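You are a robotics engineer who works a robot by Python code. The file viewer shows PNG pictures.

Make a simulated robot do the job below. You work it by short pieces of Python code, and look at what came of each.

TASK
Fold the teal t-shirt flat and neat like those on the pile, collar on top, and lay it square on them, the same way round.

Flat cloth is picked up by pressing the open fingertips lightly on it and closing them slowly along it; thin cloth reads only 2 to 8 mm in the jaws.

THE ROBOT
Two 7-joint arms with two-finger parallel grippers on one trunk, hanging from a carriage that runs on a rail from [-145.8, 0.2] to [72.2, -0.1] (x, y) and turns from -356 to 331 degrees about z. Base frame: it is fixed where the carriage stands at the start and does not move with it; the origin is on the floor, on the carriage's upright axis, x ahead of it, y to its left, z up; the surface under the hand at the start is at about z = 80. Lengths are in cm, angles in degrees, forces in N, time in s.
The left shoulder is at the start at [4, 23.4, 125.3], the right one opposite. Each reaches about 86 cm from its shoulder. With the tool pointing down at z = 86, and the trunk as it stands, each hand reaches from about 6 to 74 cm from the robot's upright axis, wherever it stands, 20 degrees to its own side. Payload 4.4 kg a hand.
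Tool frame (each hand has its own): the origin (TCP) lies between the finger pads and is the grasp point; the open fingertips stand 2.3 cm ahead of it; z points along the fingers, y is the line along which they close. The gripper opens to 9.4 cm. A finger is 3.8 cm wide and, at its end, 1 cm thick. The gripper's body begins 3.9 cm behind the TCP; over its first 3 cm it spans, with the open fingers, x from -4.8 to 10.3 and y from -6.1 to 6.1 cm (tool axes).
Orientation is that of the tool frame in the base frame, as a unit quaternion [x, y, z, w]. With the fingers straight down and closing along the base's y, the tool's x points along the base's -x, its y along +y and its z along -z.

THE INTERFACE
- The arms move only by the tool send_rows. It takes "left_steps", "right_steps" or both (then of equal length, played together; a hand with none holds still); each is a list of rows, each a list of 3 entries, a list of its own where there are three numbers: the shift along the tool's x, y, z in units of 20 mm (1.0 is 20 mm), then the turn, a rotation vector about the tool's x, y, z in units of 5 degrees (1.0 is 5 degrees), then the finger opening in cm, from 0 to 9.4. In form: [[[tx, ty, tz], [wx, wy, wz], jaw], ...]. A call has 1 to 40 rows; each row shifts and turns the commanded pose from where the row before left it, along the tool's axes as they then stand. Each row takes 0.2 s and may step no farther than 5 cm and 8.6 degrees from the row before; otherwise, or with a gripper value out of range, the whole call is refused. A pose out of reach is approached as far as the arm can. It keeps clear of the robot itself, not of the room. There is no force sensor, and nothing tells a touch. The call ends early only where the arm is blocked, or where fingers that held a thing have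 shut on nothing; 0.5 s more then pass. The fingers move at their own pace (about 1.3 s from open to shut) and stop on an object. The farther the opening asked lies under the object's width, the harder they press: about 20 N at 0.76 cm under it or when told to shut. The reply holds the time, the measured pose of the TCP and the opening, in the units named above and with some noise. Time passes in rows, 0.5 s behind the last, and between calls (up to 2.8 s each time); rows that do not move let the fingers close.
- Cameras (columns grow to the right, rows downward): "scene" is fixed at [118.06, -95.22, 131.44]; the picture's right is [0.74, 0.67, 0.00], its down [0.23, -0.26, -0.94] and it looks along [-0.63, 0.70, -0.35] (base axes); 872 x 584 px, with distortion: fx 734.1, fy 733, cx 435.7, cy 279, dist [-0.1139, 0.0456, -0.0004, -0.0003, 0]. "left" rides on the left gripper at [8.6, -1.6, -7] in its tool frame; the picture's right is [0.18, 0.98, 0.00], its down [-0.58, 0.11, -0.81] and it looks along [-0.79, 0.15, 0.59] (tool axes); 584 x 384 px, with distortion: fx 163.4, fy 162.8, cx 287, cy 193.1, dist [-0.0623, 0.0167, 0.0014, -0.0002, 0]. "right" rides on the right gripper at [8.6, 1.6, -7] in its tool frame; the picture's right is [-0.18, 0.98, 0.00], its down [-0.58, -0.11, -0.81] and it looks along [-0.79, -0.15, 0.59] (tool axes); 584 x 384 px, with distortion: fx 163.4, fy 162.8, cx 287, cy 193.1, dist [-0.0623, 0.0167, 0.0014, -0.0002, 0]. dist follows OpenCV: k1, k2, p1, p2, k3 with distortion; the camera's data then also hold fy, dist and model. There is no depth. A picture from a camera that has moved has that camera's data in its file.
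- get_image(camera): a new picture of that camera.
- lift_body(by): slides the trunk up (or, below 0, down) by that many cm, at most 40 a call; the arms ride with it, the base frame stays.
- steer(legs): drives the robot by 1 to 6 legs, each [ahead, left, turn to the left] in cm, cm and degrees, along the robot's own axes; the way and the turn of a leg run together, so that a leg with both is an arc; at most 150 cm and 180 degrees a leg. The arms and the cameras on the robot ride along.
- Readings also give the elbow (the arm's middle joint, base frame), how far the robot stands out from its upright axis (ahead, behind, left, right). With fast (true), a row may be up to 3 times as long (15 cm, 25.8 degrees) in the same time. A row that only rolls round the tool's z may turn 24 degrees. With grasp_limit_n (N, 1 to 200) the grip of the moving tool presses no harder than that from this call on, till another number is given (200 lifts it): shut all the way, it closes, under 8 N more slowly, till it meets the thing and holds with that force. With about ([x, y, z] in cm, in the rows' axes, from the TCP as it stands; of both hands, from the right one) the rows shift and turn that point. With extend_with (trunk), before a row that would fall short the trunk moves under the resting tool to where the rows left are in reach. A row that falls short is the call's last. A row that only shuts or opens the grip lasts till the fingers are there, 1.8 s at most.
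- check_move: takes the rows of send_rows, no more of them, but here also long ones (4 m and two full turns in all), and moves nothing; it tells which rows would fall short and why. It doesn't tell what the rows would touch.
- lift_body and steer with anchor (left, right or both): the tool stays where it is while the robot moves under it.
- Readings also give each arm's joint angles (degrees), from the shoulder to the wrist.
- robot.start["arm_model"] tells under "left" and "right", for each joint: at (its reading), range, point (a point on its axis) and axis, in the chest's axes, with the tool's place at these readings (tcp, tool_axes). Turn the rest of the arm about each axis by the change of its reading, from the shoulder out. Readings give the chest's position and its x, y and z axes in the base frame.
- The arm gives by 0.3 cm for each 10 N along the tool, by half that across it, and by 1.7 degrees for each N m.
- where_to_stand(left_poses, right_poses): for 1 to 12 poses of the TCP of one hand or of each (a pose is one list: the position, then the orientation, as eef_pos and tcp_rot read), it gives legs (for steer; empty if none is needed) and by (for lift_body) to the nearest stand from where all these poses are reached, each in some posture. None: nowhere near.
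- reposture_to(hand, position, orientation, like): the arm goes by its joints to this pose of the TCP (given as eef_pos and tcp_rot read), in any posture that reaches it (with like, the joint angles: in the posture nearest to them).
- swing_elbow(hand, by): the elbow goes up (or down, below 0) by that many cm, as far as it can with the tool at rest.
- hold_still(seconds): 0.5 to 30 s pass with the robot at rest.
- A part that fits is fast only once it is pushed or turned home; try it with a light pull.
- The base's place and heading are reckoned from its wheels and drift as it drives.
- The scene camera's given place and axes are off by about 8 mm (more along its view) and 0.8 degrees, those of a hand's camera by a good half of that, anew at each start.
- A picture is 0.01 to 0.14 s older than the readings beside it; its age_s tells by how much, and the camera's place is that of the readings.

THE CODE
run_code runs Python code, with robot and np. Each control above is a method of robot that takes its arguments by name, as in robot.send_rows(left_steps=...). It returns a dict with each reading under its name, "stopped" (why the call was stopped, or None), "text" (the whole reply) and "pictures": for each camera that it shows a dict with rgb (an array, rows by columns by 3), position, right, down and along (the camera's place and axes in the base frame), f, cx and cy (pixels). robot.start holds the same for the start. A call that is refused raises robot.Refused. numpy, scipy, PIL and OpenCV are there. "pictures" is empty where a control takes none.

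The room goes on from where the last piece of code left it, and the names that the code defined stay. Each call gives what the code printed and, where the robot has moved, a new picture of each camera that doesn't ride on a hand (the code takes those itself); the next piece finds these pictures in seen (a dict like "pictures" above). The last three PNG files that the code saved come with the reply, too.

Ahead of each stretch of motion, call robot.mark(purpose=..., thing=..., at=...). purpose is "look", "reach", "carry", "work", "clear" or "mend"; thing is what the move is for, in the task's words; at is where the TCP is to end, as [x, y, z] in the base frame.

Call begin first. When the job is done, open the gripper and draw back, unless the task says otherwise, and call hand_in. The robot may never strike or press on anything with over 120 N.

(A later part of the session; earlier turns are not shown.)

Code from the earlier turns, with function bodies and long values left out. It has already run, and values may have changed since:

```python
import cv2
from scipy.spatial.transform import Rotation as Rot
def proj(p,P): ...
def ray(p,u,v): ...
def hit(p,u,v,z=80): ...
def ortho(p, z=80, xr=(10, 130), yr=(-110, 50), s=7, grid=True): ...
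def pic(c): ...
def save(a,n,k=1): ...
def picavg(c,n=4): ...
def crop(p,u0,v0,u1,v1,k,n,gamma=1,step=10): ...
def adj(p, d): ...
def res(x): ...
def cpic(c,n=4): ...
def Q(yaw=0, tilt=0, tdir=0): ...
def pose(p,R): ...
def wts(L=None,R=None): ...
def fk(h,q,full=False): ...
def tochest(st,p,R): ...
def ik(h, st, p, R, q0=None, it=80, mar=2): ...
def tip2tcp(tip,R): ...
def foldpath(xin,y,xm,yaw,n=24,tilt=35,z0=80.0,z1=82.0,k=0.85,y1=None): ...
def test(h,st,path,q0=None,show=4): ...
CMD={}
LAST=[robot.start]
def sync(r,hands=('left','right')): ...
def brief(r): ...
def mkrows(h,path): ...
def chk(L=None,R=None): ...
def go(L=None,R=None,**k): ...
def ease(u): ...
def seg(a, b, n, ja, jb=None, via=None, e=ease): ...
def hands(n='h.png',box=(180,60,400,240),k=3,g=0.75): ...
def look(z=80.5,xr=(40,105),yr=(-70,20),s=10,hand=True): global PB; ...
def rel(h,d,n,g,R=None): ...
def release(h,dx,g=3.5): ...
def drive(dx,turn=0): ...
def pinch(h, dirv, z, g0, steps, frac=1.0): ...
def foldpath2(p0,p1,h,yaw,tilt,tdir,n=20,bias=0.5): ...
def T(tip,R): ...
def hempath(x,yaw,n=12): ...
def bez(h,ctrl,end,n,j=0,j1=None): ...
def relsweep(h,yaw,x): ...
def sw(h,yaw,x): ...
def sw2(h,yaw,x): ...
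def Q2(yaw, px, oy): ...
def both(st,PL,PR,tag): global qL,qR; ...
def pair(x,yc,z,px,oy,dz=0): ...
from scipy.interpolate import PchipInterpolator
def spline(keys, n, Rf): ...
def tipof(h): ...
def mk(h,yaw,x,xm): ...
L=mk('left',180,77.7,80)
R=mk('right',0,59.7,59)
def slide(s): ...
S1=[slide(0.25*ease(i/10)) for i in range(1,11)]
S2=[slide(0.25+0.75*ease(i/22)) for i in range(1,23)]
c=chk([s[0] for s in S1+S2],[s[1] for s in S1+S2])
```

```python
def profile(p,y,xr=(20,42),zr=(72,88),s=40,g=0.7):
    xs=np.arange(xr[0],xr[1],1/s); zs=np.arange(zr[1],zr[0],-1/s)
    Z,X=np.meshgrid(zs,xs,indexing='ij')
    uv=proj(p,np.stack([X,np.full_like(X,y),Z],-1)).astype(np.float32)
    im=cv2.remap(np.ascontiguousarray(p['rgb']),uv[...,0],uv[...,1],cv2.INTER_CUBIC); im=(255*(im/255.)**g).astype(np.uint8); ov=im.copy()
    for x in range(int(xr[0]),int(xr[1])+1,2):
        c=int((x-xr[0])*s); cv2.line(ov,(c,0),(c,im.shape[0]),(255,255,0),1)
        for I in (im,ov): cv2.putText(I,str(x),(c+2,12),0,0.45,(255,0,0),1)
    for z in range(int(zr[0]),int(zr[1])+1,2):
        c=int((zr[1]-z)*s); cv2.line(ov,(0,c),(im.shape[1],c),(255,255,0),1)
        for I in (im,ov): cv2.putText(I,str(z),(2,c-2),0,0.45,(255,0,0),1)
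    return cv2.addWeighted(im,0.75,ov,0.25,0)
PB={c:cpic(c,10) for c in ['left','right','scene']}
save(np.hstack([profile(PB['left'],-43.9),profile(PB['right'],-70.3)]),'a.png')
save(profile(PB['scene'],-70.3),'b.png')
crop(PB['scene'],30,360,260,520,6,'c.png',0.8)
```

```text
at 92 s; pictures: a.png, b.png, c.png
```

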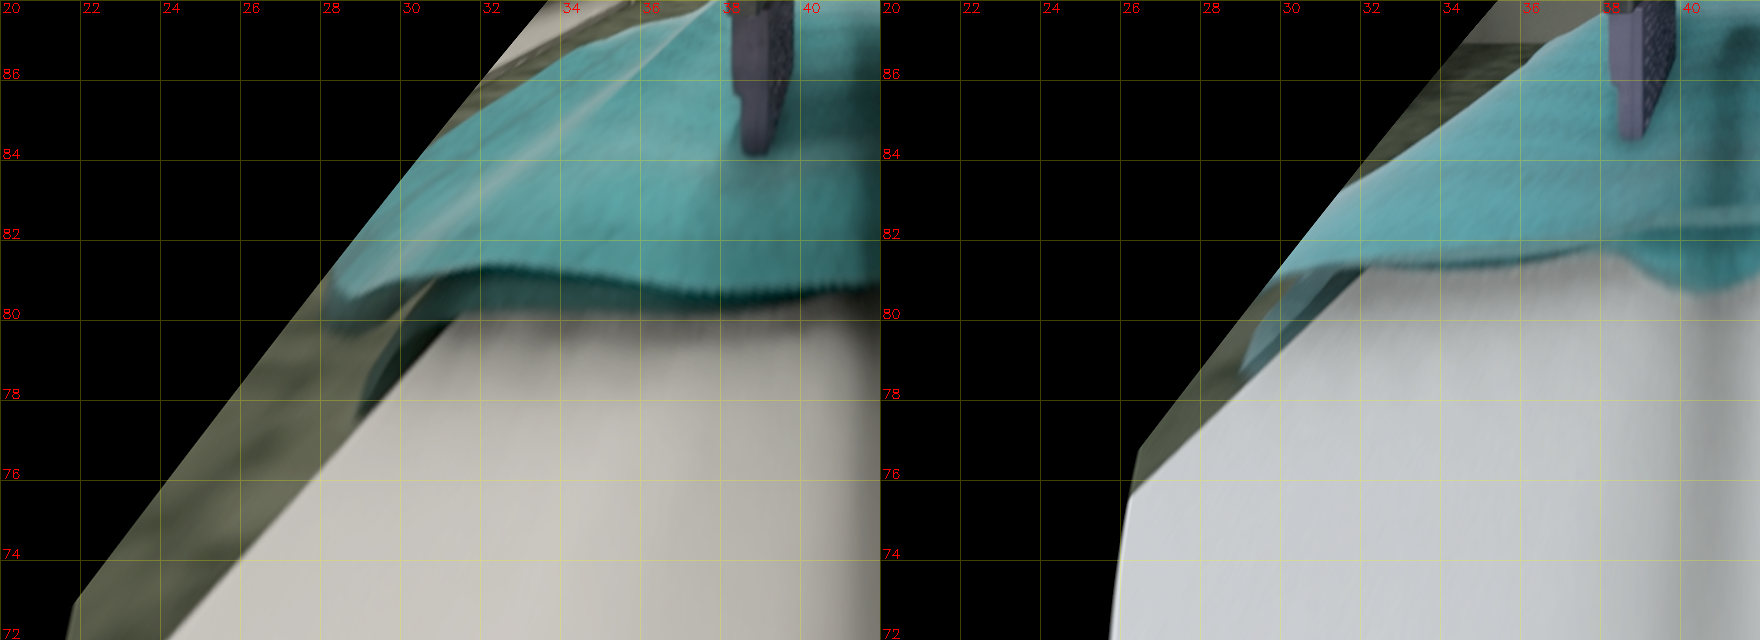

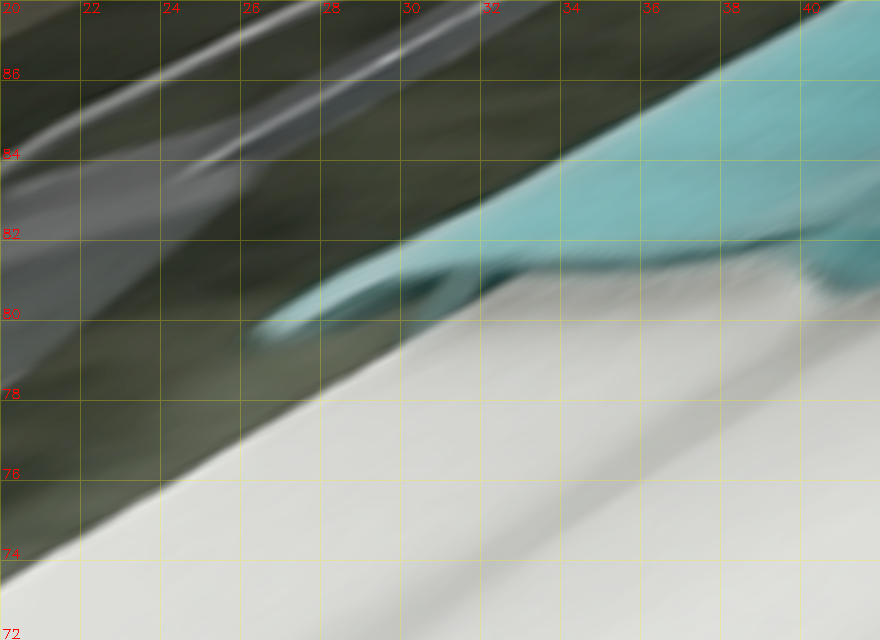

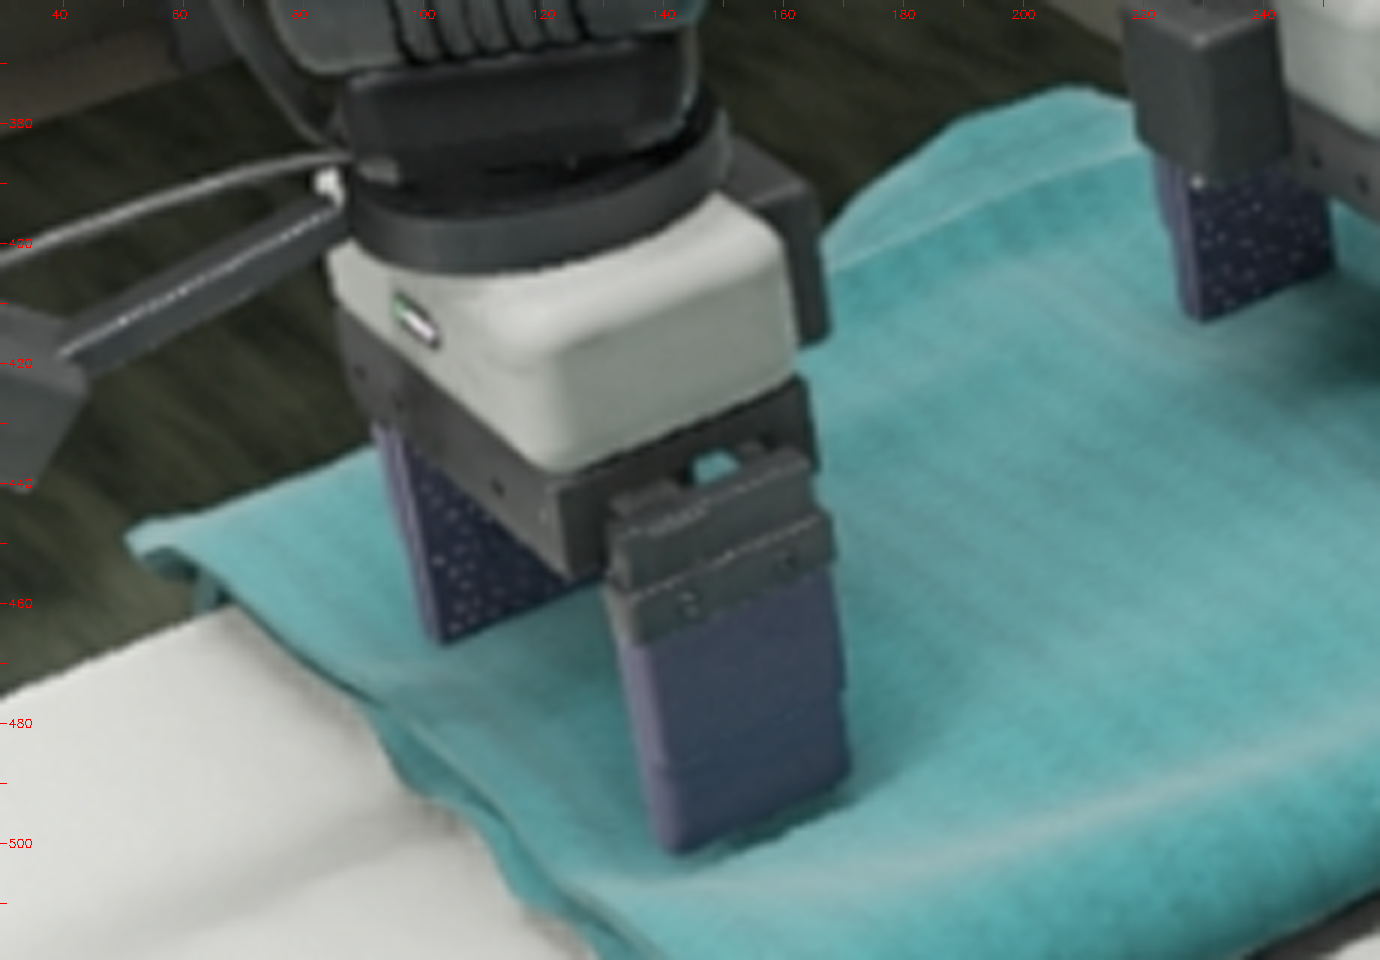

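```python
def Q3(yaw,px,ip,oy=0):
    # pitch px toward +x; ip: turn in the plane of the pads, fingertips toward -y; oy: extra roll about base x
    return Rot.from_euler('x',-oy,degrees=True)*Rot.from_euler('y',-px,degrees=True)*Rot.from_euler('x',-ip,degrees=True)*Q(yaw)
print(Q3(90,90,25).apply([0,0,1]).round(2),Q3(90,90,25).apply([0,1,0]).round(2))
def pair(x,yc,z,px,ip,oy=0,dz=0): return T((x,yc+10.3,z+dz),Q3(-90,px,ip,oy)),T((x,yc-10.3,z),Q3(90,px,ip,oy))
for st in [(0,-60,110),(-3,-57,110)]:
    qL=LAST[0]['left_joint angles']; qR=LAST[0]['right_joint angles']
    for a in [(8,-57,72,0,0),(16,-57,76,50,15),(29.7,-57,78.2,95,25),(29.7,-57,80,90,25),(28,-58,92,55,25),(24,-60,106,15,25),(15,-68,100,0,27),(8,-75,91,-15,25,7)]:
        l,r_=pair(*a); qL,eL,elL=ik('left',st,*l,qL); qR,eR,elR=ik('right',st,*r_,qR)
        print(st,a,'L',qL.round(0),round(eL,1),elL.round(0),'R',qR.round(0),round(eR,1),elR.round(0))
```

```text
[ 0.91 -0.42 -0.  ] [-0.  0. -1.]
(0, -60, 110) (8, -57, 72, 0, 0) L [ 61.  -8. -86.  73.  60. -89.  50.] 0.0 [ 31. -24.  92.] R [  80.   34. -107.   68.   90.  -66. -114.] 0.0 [-18. -52. 103.]
(0, -60, 110) (16, -57, 76, 50, 15) L [  73.  -13. -109.   78.   41. -111.   58.] 0.0 [ 29. -27.  98.] R [ 70.  44. -95.  84.  72. -18. -97.] 0.0 [-26. -51. 100.]
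(0, -60, 110) (29.7, -57, 78.2, 95, 25) L [  84.  -16. -145.   78.   37. -113.   57.] 1.3 [ 30. -28. 104.] R [ 46.  21. -64.  61.  51.  18. -88.] 0.0 [-14. -44.  86.]
(0, -60, 110) (29.7, -57, 80, 90, 25) L [  88.  -16. -145.   83.   42. -113.   62.] 0.0 [ 29. -28. 106.] R [ 45.  22. -59.  67.  53.   7. -94.] 0.0 [-15. -44.  86.]
(0, -60, 110) (28, -58, 92, 55, 25) L [ 105.    0. -119.  101.   55.  -98.   61.] 0.0 [ 38. -25. 118.] R [ 55.  22. -44.  84.  41. -54. -96.] 0.0 [-14. -47.  91.]
(0, -60, 110) (24, -60, 106, 15, 25) L [109.  12. -94.  96.  80. -85.  51.] 0.0 [ 44. -20. 122.] R [  84.   17.  -55.   67.   50.  -96. -109.] 0.0 [ -7. -51. 108.]
(0, -60, 110) (15, -68, 100, 0, 27) L [ 99.  -1. -91.  78.  78. -73.  52.] 0.0 [ 38. -26. 116.] R [  83.   22.  -61.   58.   47.  -94. -124.] 0.0 [-11. -52. 107.]
(0, -60, 110) (8, -75, 91, -15, 25, 7) L [ 86. -12. -90.  59.  75. -55.  47.] 0.0 [ 31. -28. 107.] R [  80.   21.  -69.   41.   38.  -83. -134.] 0.0 [-10. -51. 105.]
(-3, -57, 110) (8, -57, 72, 0, 0) L [ 62.  -8. -86.  72.  61. -89.  46.] 0.0 [ 30. -22.  93.] R [  80.   34. -107.   68.   91.  -66. -112.] 0.0 [-18. -53. 103.]
(-3, -57, 110) (16, -57, 76, 50, 15) L [  73.  -13. -110.   78.   39. -108.   56.] 0.0 [ 28. -25.  98.] R [ 69.  45. -95.  84.  66. -18. -89.] 0.0 [-26. -52. 100.]
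(-3, -57, 110) (29.7, -57, 78.2, 95, 25) L [  82.  -15. -145.   77.   32. -113.   55.] 0.2 [ 28. -26. 103.] R [ 43.  18. -54.  59.  37.  15. -81.] 0.0 [-14. -43.  85.]
(-3, -57, 110) (29.7, -57, 80, 90, 25) L [  86.  -13. -141.   82.   33. -112.   56.] 0.0 [ 30. -26. 105.] R [ 43.  20. -51.  65.  37.   5. -83.] 0.0 [-15. -44.  85.]
(-3, -57, 110) (28, -58, 92, 55, 25) L [ 101.    2. -116.   99.   49.  -99.   55.] 0.0 [ 38. -22. 116.] R [ 59.  26. -52.  82.  42. -50. -88.] 0.0 [-16. -50.  94.]
(-3, -57, 110) (24, -60, 106, 15, 25) L [105.  12. -89.  93.  77. -87.  46.] 0.0 [ 42. -18. 120.] R [  88.   19.  -63.   65.   56.  -92. -106.] 0.0 [ -9. -52. 110.]
(-3, -57, 110) (15, -68, 100, 0, 27) L [ 96.  -2. -87.  76.  76. -75.  46.] 0.0 [ 36. -24. 114.] R [  87.   24.  -69.   56.   52.  -91. -121.] 0.0 [-12. -53. 109.]
(-3, -57, 110) (8, -75, 91, -15, 25, 7) L [ 83. -13. -86.  56.  73. -57.  40.] 0.0 [ 29. -27. 106.] R [  83.   22.  -77.   40.   44.  -82. -131.] 0.0 [-10. -52. 106.]
at 92 s; pictures: none, as the robot has not moved
```

```python
print('cabinet foot',hit(PB['left'],94,194,0).round(0),'table leg',hit(PB['left'],583-752/1.6,383-297/1.6,0).round(0))
save(ortho(PB['left'],z=0,xr=(-150,60),yr=(-260,0),s=3,grid=False),'a.png')
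```

```text
cabinet foot [-123. -195.    0.] table leg [-108. -198.    0.]
at 92 s; pictures: a.png
```

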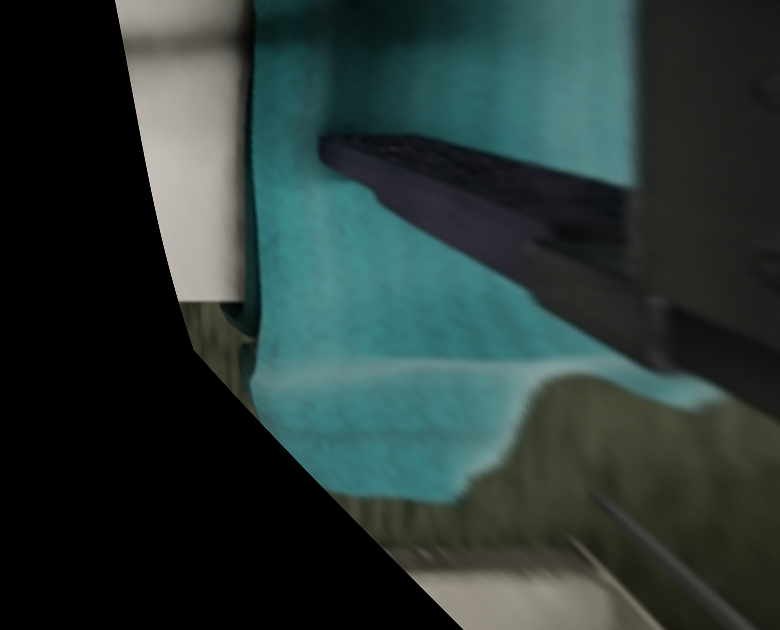

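```python
robot.mark(purpose='reach',thing='teal t-shirt (its two shoulders, from outside the table)',at=[27.5,-67,79])
L=seg(CMD['left'],(CMD['left'][0]+[0,0,6],CMD['left'][1]),5,9.0,9.4)
R=seg(CMD['right'],(CMD['right'][0]+[0,0,6],CMD['right'][1]),5,9.0,9.4)
r=go(L,R)
def arc(x1,h1,anchor=None):
    x0,_,h0=LAST[0]['robot x, y, heading']; th=h1-h0; a=np.radians(-h0-th/2); k=(x1-x0)/np.sinc(np.radians(th/2)/np.pi)
    return [float(k*np.cos(a)),float(k*np.sin(a)),float(th)]
r=robot.steer(legs=[arc(-7,-57)]); sync(r); brief(r)
r=robot.lift_body(by=-18); sync(r); brief(r)
look(z=81.3,xr=(15,75),yr=(-90,-30),s=13)
```

```text
t 93.4 stopped None base [40.98, 0.12, -65.6] chest [40.94, -0.08, 125.27] out [71.0, 9.0, 30.0, 50.0]
  left [ 42.73 -47.99  89.35] err [-0.07  0.01  0.05] 0.1 gap 9.39 q [60.2, -11.3, -84.8, 68.9, 58.9, -89.5, 54.4] elbow [67.6, -26.9, 107.6]
  right [ 42.82 -66.02  89.38] err [ 0.02 -0.02  0.08] 0.2 gap 9.39 q [80.8, 34.5, -108.0, 72.8, 89.3, -65.6, -115.7] elbow [17.5, -50.3, 119.1]
t 96.6 stopped None base [-5.78, -0.29, -56.7] chest [-6.22, 0.05, 125.27] out [71.0, 9.0, 30.0, 50.0]
  left [  2.95 -47.02  89.34] err [0. 0. 0.] 0.0 gap 9.39 q [60.2, -11.2, -84.8, 68.9, 58.9, -89.5, 54.3] elbow [24.3, -22.4, 107.6]
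  right [  5.74 -64.86  89.33] err [0. 0. 0.] 0.0 gap 9.39 q [80.7, 34.5, -108.0, 72.7, 89.3, -65.6, -115.8] elbow [-21.6, -53.2, 119.1]
t 99.4 stopped None base [-5.81, -0.29, -56.7] chest [-6.21, 0.01, 107.29] out [71.0, 9.0, 30.0, 50.0]
  left [  2.98 -47.05  71.44] err [0. 0. 0.] 0.0 gap 9.39 q [60.3, -11.2, -84.8, 69.0, 59.0, -89.5, 54.4] elbow [24.3, -22.4, 89.6]
  right [  5.75 -64.94  71.46] err [0. 0. 0.] 0.0 gap 9.39 q [80.8, 34.6, -108.1, 72.8, 89.4, -65.6, -115.8] elbow [-21.6, -53.2, 101.2]
at 99 s; pictures: scene, o_scene.png, o_hands.png, hands.png
```

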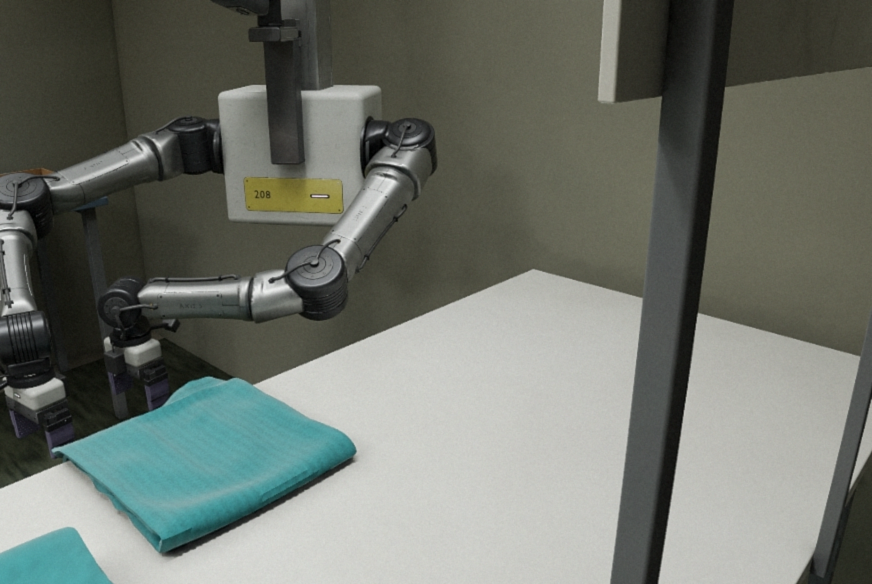

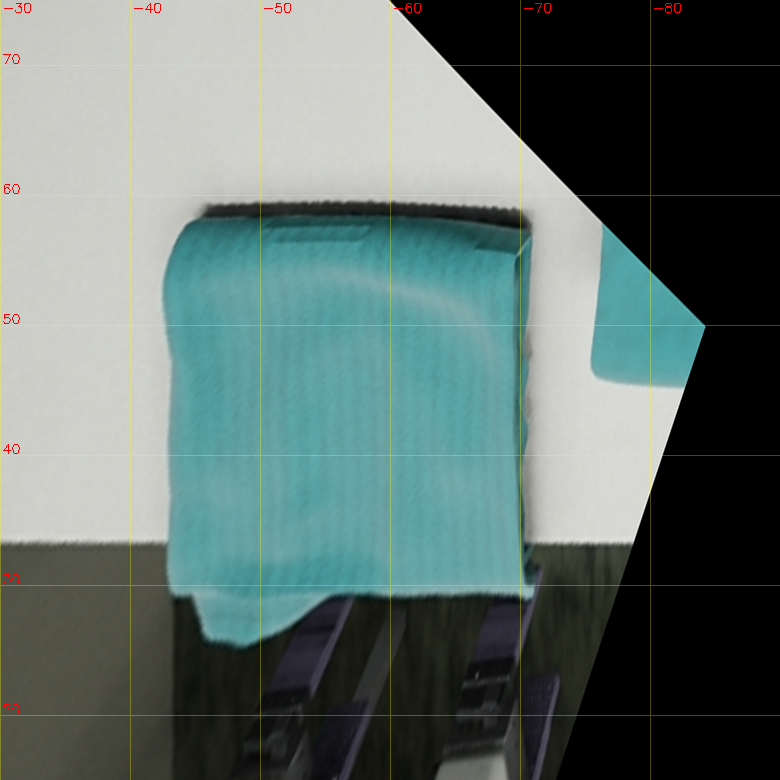

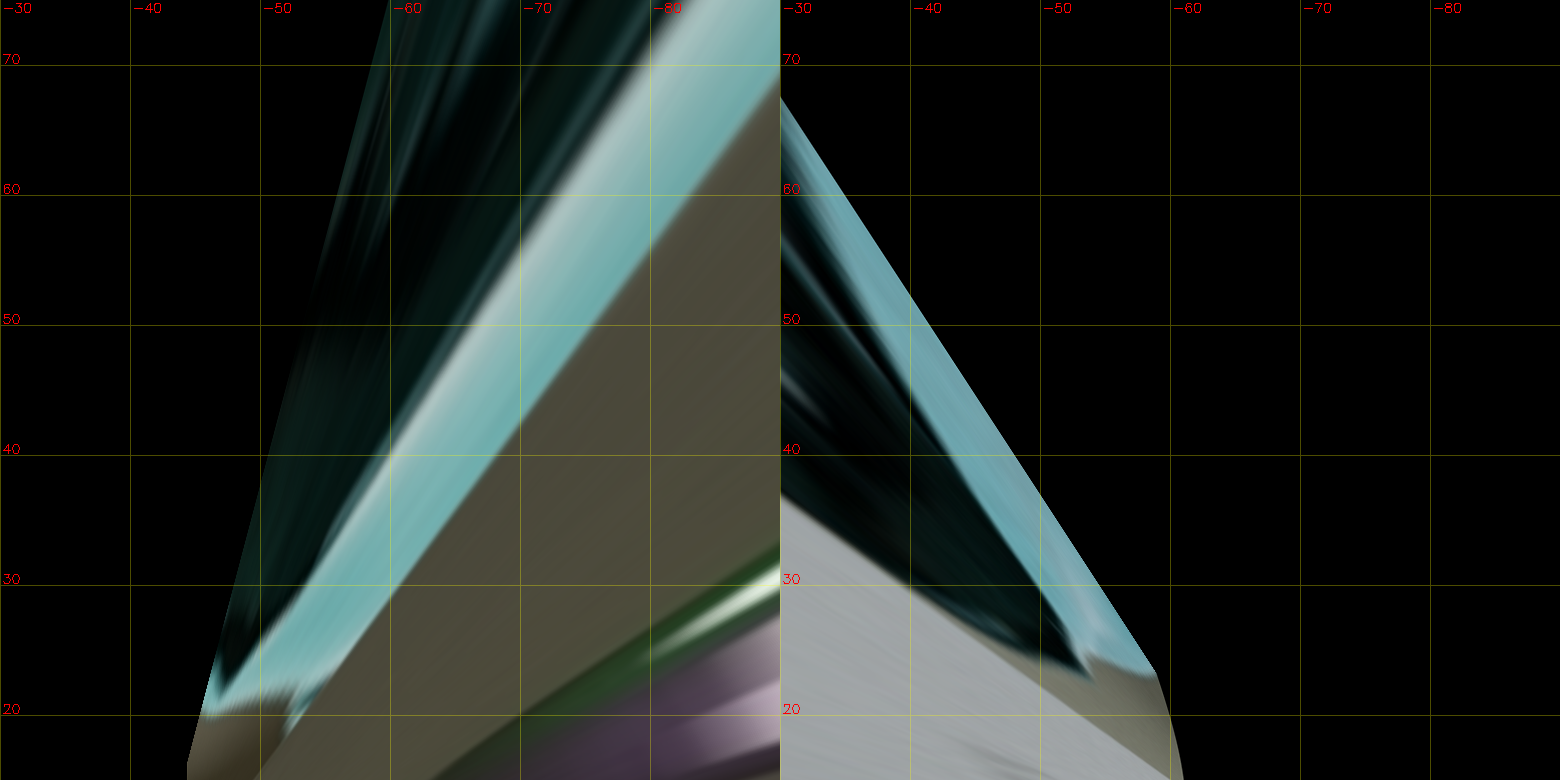

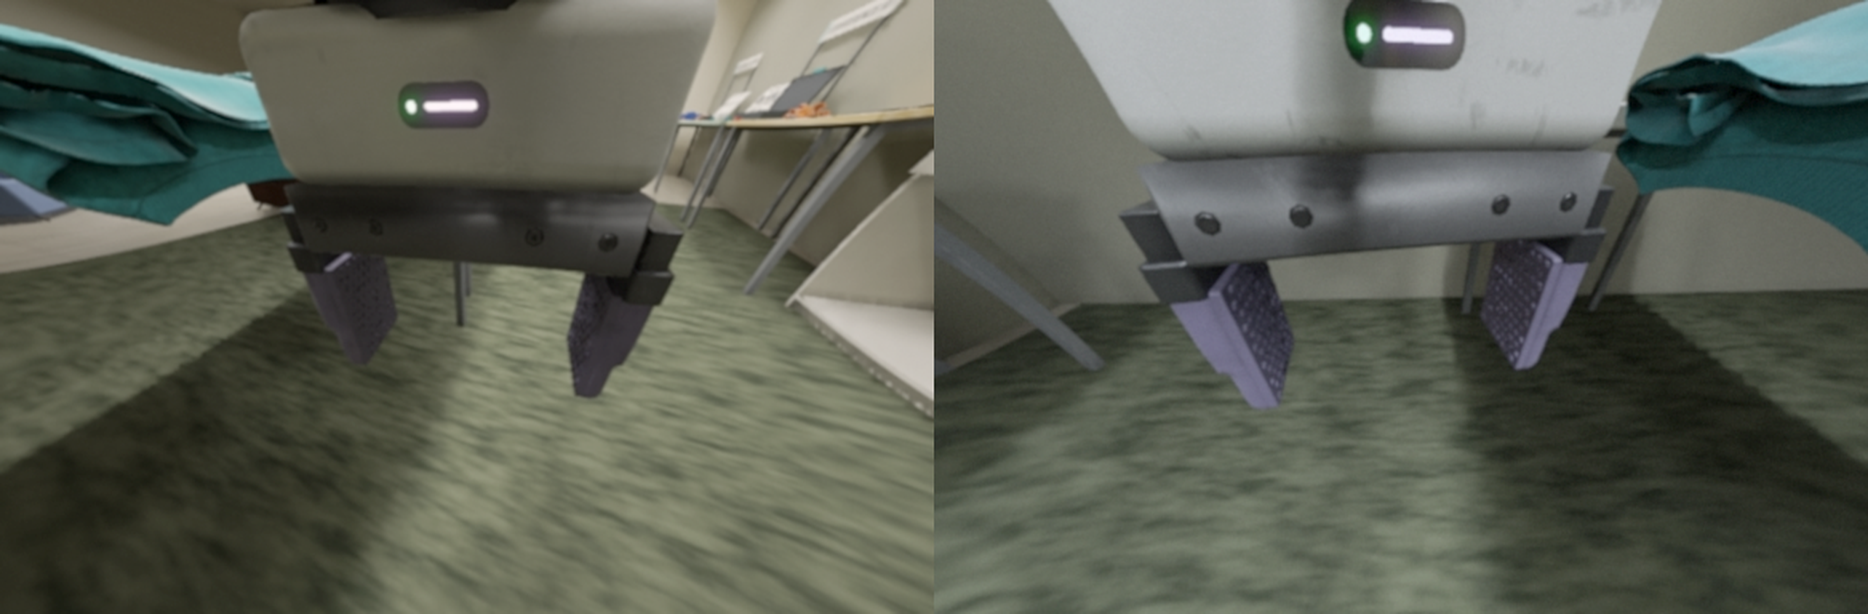

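```python
eL=T((21.5,-44.5,77.5),Q3(-90,90,25)); eR=T((21.5,-64.8,77.5),Q3(90,90,25))
L=bez('left',[(10,-45,72)],eL,17,9.4); R=bez('right',[(11,-64,72)],eR,17,9.4)
c=chk(L,R)
if 'every row is in reach' in c['text']:
    r=go(L,R)
    PB={c:cpic(c,6) for c in ['left','right']}
    for c in PB:
        a=(255*(PB[c]['rgb']/255.)**0.6).astype(np.uint8); save(np.ascontiguousarray(np.rot90(a,1 if c=='right' else -1)),f'h_{c}.png',2.2)
```

```text
every row is in reach
t 103.2 stopped None base [-5.81, -0.29, -56.7] chest [-6.21, 0.04, 107.27] out [70.0, 9.0, 31.0, 46.0]
  left [ 19.34 -43.52  77.41] err [-0.08  0.01 -0.09] 0.2 gap 9.39 q [87.8, -20.4, -144.1, 84.4, 43.3, -115.2, 62.3] elbow [22.1, -27.2, 103.4]
  right [ 19.37 -63.8   77.36] err [-0.05  0.03 -0.14] 0.1 gap 9.39 q [33.0, 25.6, -42.9, 79.6, 22.9, -0.9, -73.4] elbow [-24.0, -41.4, 79.4]
at 103 s; pictures: scene, h_left.png, h_right.png
```

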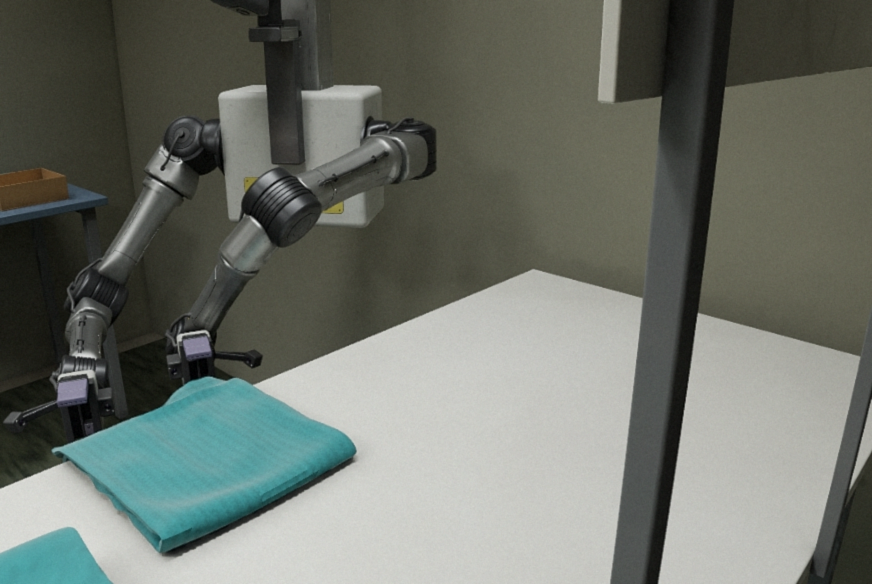

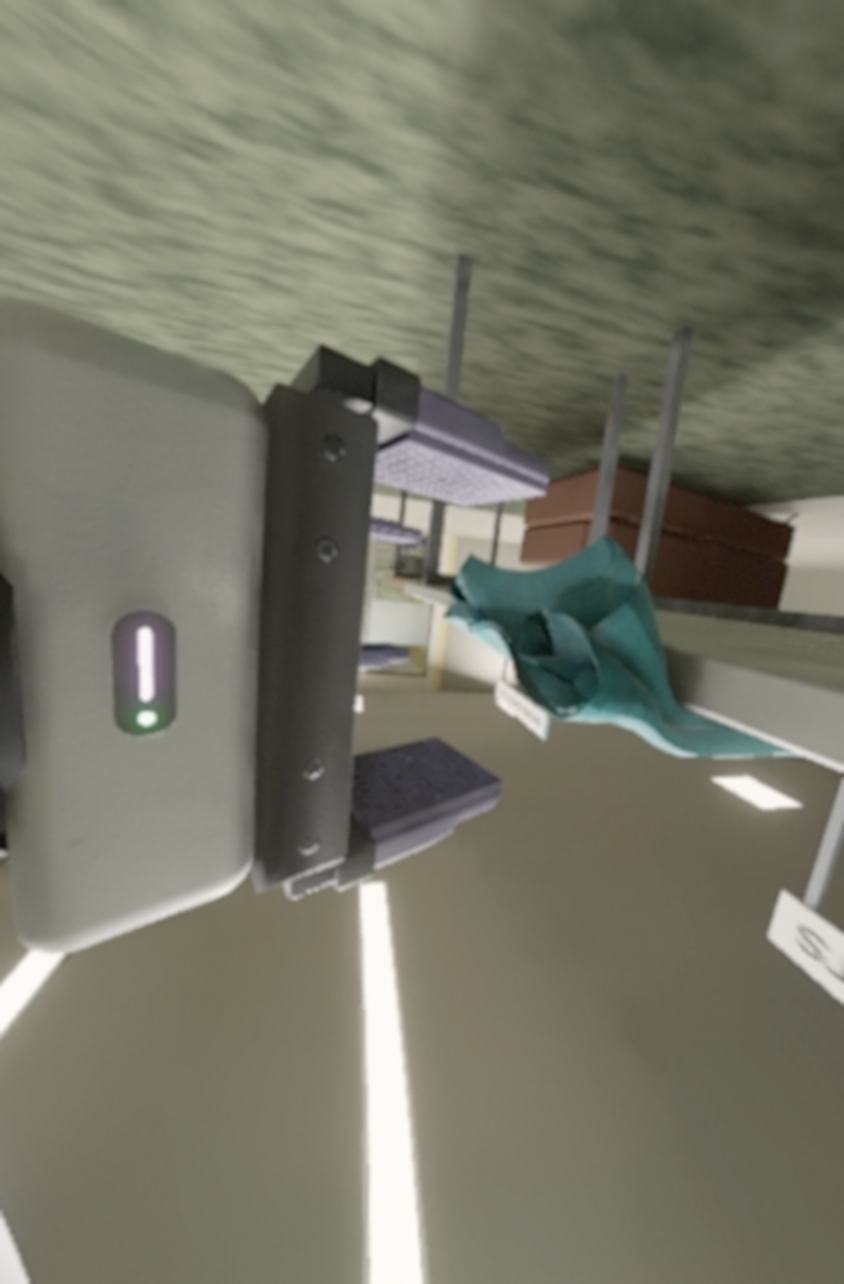

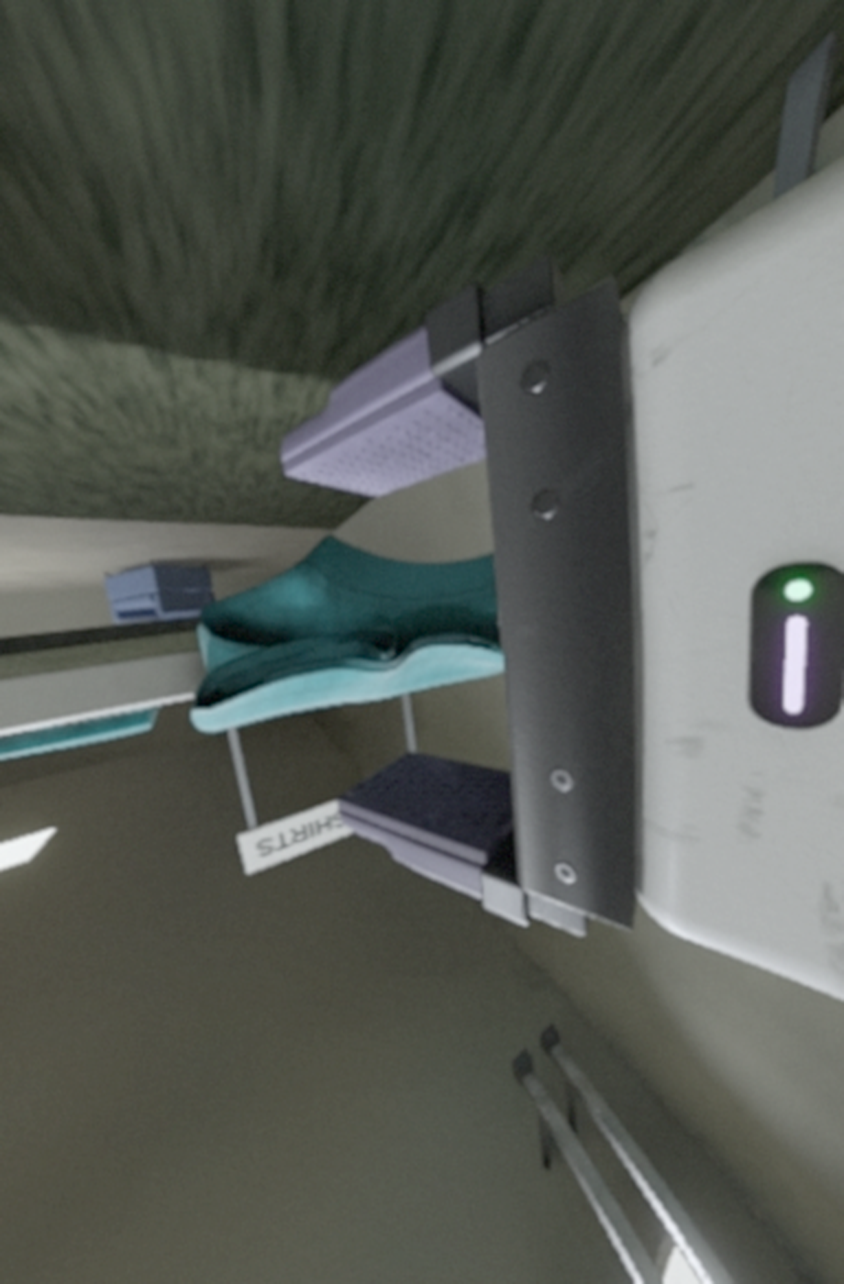

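```python
def unrot(c,X,Y):
    X=(X+0.5)/2.2-0.5; Y=(Y+0.5)/2.2-0.5
    return (Y,383-X) if c=='left' else (583-Y,X)
def tri(a,b):
    A=np.zeros((3,3)); B=np.zeros(3)
    for p,uv in (a,b):
        d=ray(p,*uv); M=np.eye(3)-np.outer(d,d); A+=M; B+=M@p['position']
    return np.linalg.solve(A,B)
print(PB['left']['position'],PB['right']['position'])
print('right collar tip',tri((PB['left'],unrot('left',470,557)),(PB['right'],unrot('right',332,536))).round(1))
print('right shoulder corner',tri((PB['left'],unrot('left',452,590)),(PB['right'],unrot('right',198,625))).round(1))
print('right hem corner',tri((PB['left'],unrot('left',447,615)),(PB['right'],unrot('right',192,718))).round(1))
for c,X,Y in [('left',843,768),('left',700,712),('right',0,733),('right',185,697)]: print('table top edge',hit(PB[c],*unrot(c,X,Y),80).round(1))
save(np.hstack([profile(PB['left'],-44.0,xr=(18,36),zr=(70,86),s=45,g=0.55),profile(PB['left'],-48.6,xr=(18,36),zr=(70,86),s=45,g=0.55)]),'a.png')
save(np.hstack([profile(PB['right'],-70.3,xr=(18,36),zr=(70,86),s=45,g=0.55),profile(PB['right'],-64,xr=(18,36),zr=(70,86),s=45,g=0.55)]),'b.png')
```

```text
[ 16.52574933 -32.00743789  75.76862858] [  9.93629852 -68.38577155  75.96106356]
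right collar tip [ 27.1 -63.5  73. ]
right shoulder corner [ 27.6 -69.6  76.3]
right hem corner [ 27.6 -70.6  79.7]
table top edge [ 31.8 -38.9  80. ]
table top edge [ 31.6 -43.4  80. ]
table top edge [ 34.3 -79.5  80. ]
table top edge [ 34.2 -71.5  80. ]
at 103 s; pictures: a.png, b.png
```

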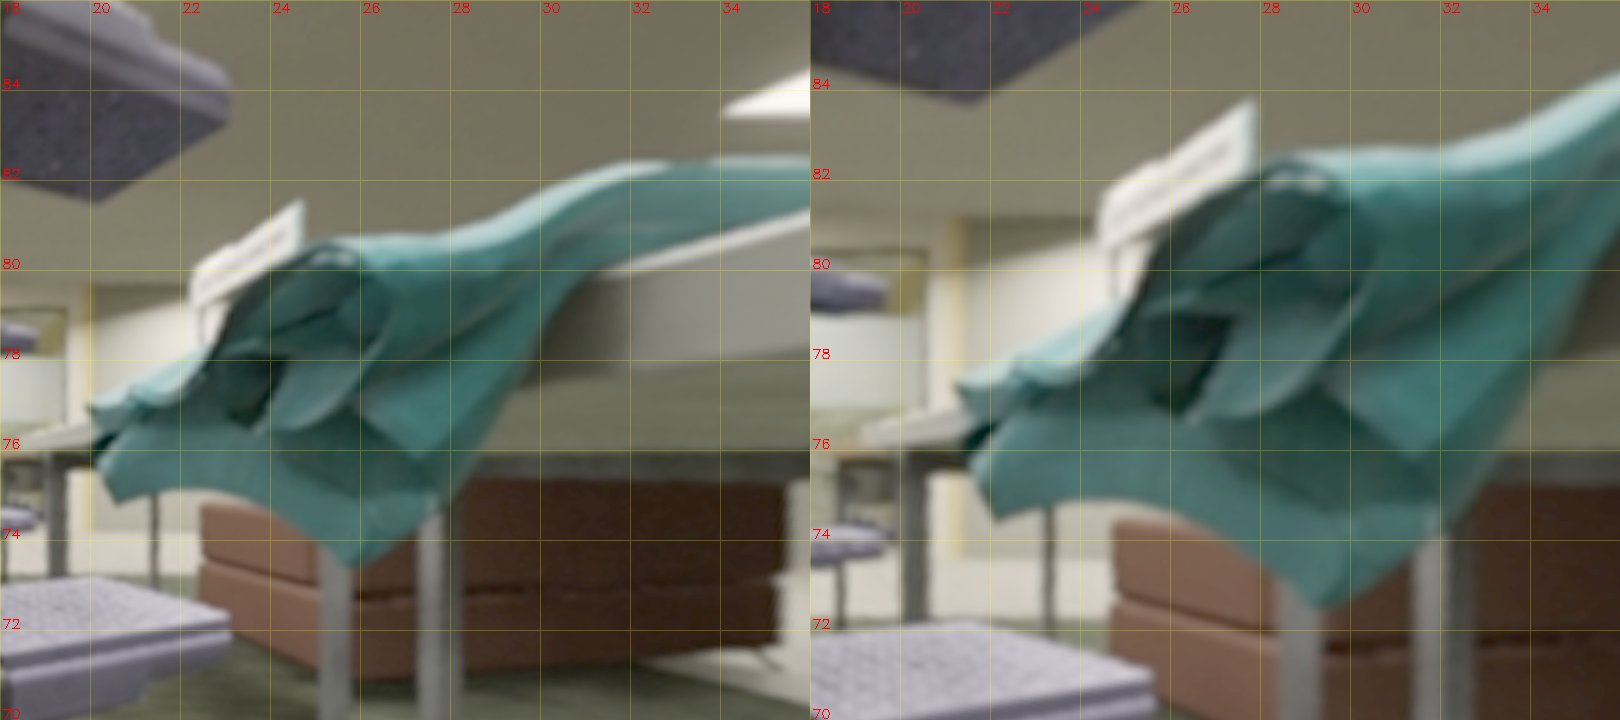

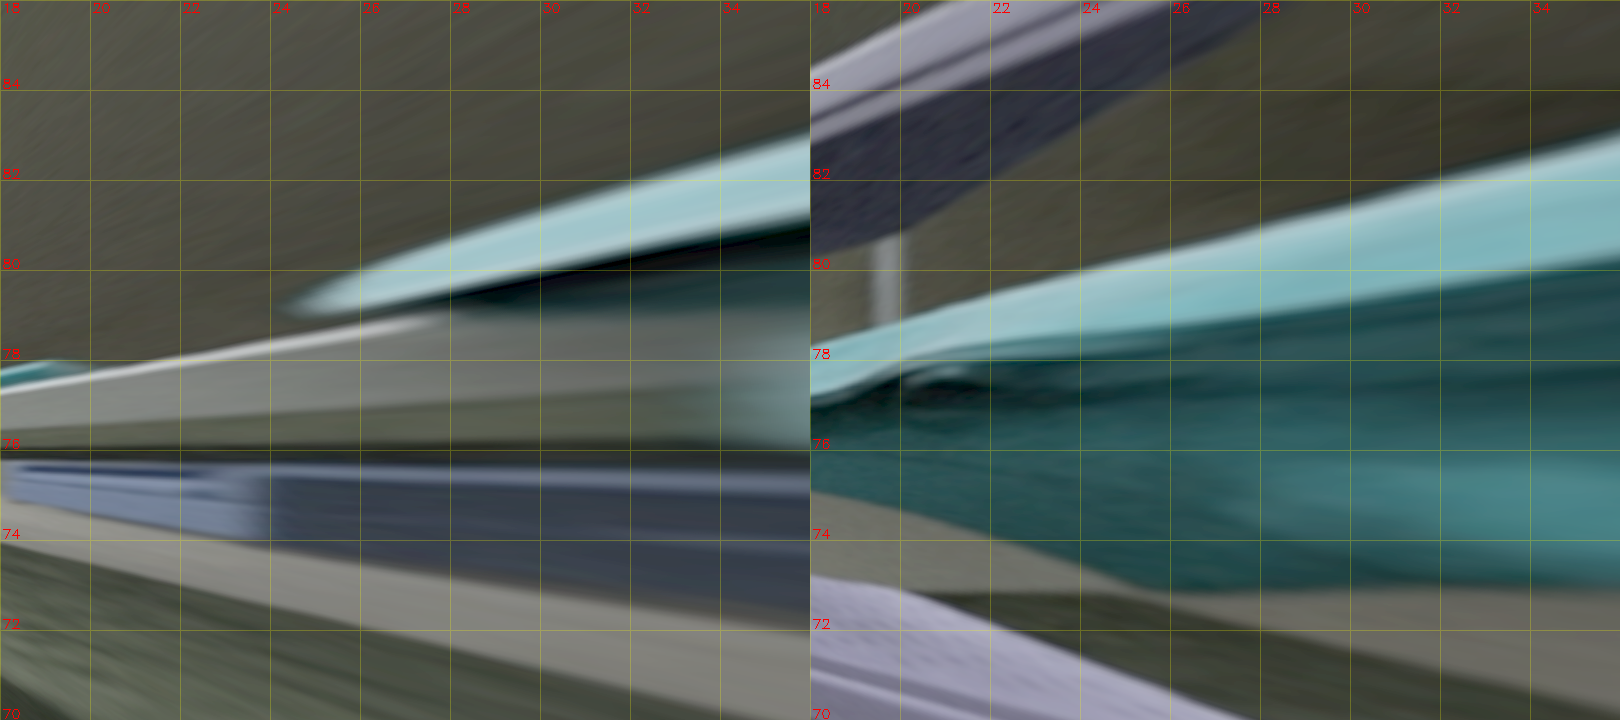

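```python
def scoop(h,yaw,y,keys,n):
    t=tipof(h); K=[[0,*t,9.4,90]]+[[u,x,y+(0 if yy is None else yy),z+4.7,9.4,90] for u,x,z,yy in keys]
    return spline(K,n,lambda a:Q3(yaw,a,25))
keys=[(0.42,31.5,73.3,None),(0.6,31.4,74.7,None),(0.8,30.5,76.2,None),(1,29.8,77.5,None)]
L=scoop('left',-90,-46.2,keys,14); R=scoop('right',90,-68.0,keys,14)
def side(n='h.png',k=3):
    global PB
    PB={c:cpic(c,5) for c in ['left','right']}; ims=[]
    for c in PB:
        a=PB[c]['rgb'][60:260,170:410]; a=(255*(a/255.)**0.6).astype(np.uint8); a=np.ascontiguousarray(np.rot90(a,-1 if c=='right' else 1))
        ims.append(cv2.resize(a,None,fx=k,fy=k,interpolation=cv2.INTER_CUBIC))
    save(np.hstack(ims),n)
c=chk(L,R)
if 'every row is in reach' in c['text']:
    r=go(L,R); side(k=4)
```

```text
every row is in reach
t 106.3 stopped None base [-5.81, -0.29, -56.7] chest [-6.22, 0.04, 107.34] out [78.0, 9.0, 30.0, 41.0]
  left [ 27.74 -45.21  82.1 ] err [ 0.02  0.02 -0.1 ] 0.3 gap 9.39 q [91.9, -6.8, -138.0, 89.4, 31.6, -112.6, 53.7] elbow [30.5, -24.8, 106.3]
  right [ 27.7  -67.03  82.06] err [-0.02 -0.   -0.14] 0.2 gap 9.39 q [47.0, 17.5, -49.4, 64.8, 23.4, -0.9, -69.9] elbow [-15.6, -44.6, 84.0]
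at 106 s; pictures: scene, h.png
```

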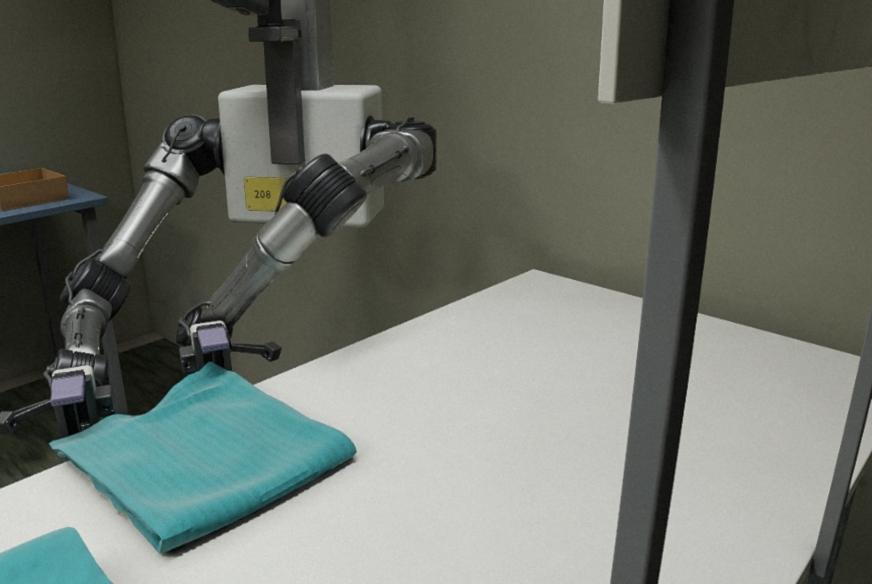

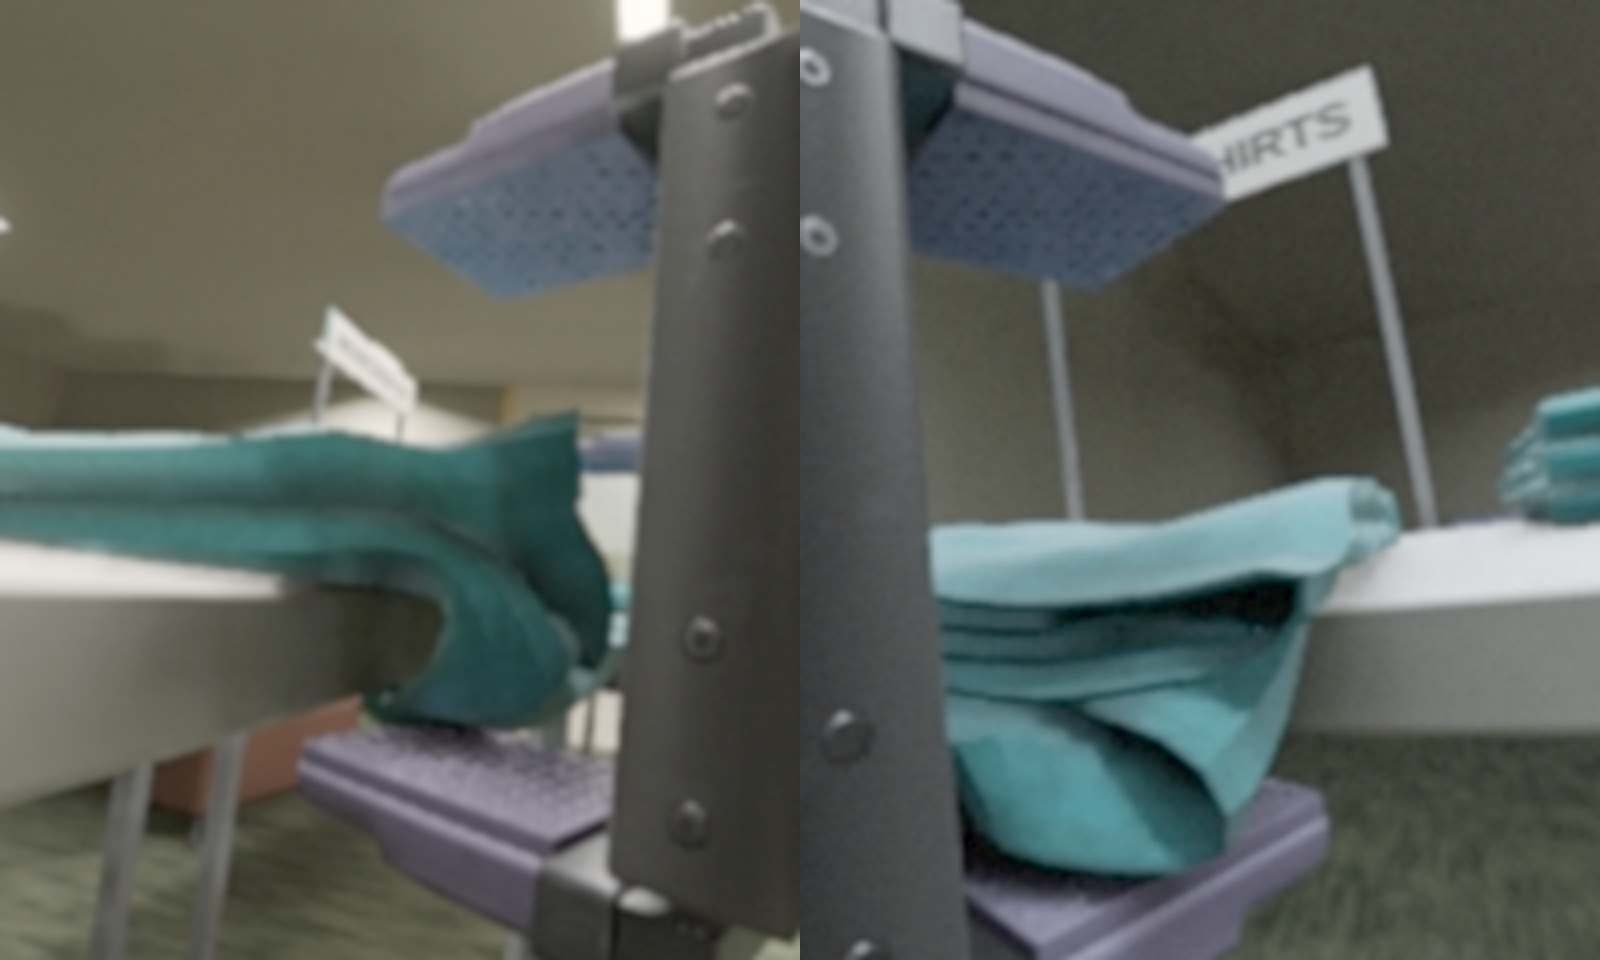

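```python
save(np.hstack([profile(PB['left'],-44.0,xr=(20,36),zr=(72,86),s=50,g=0.5),profile(PB['left'],-46,xr=(20,36),zr=(72,86),s=50,g=0.5)]),'a.png')
PBr=cpic('right',12); a=PBr['rgb'][100:260,220:380]; a=(255*(a/255.)**0.55).astype(np.uint8); save(np.ascontiguousarray(np.rot90(a,-1)),'b.png',6)
```

```text
at 106 s; pictures: a.png, b.png
```

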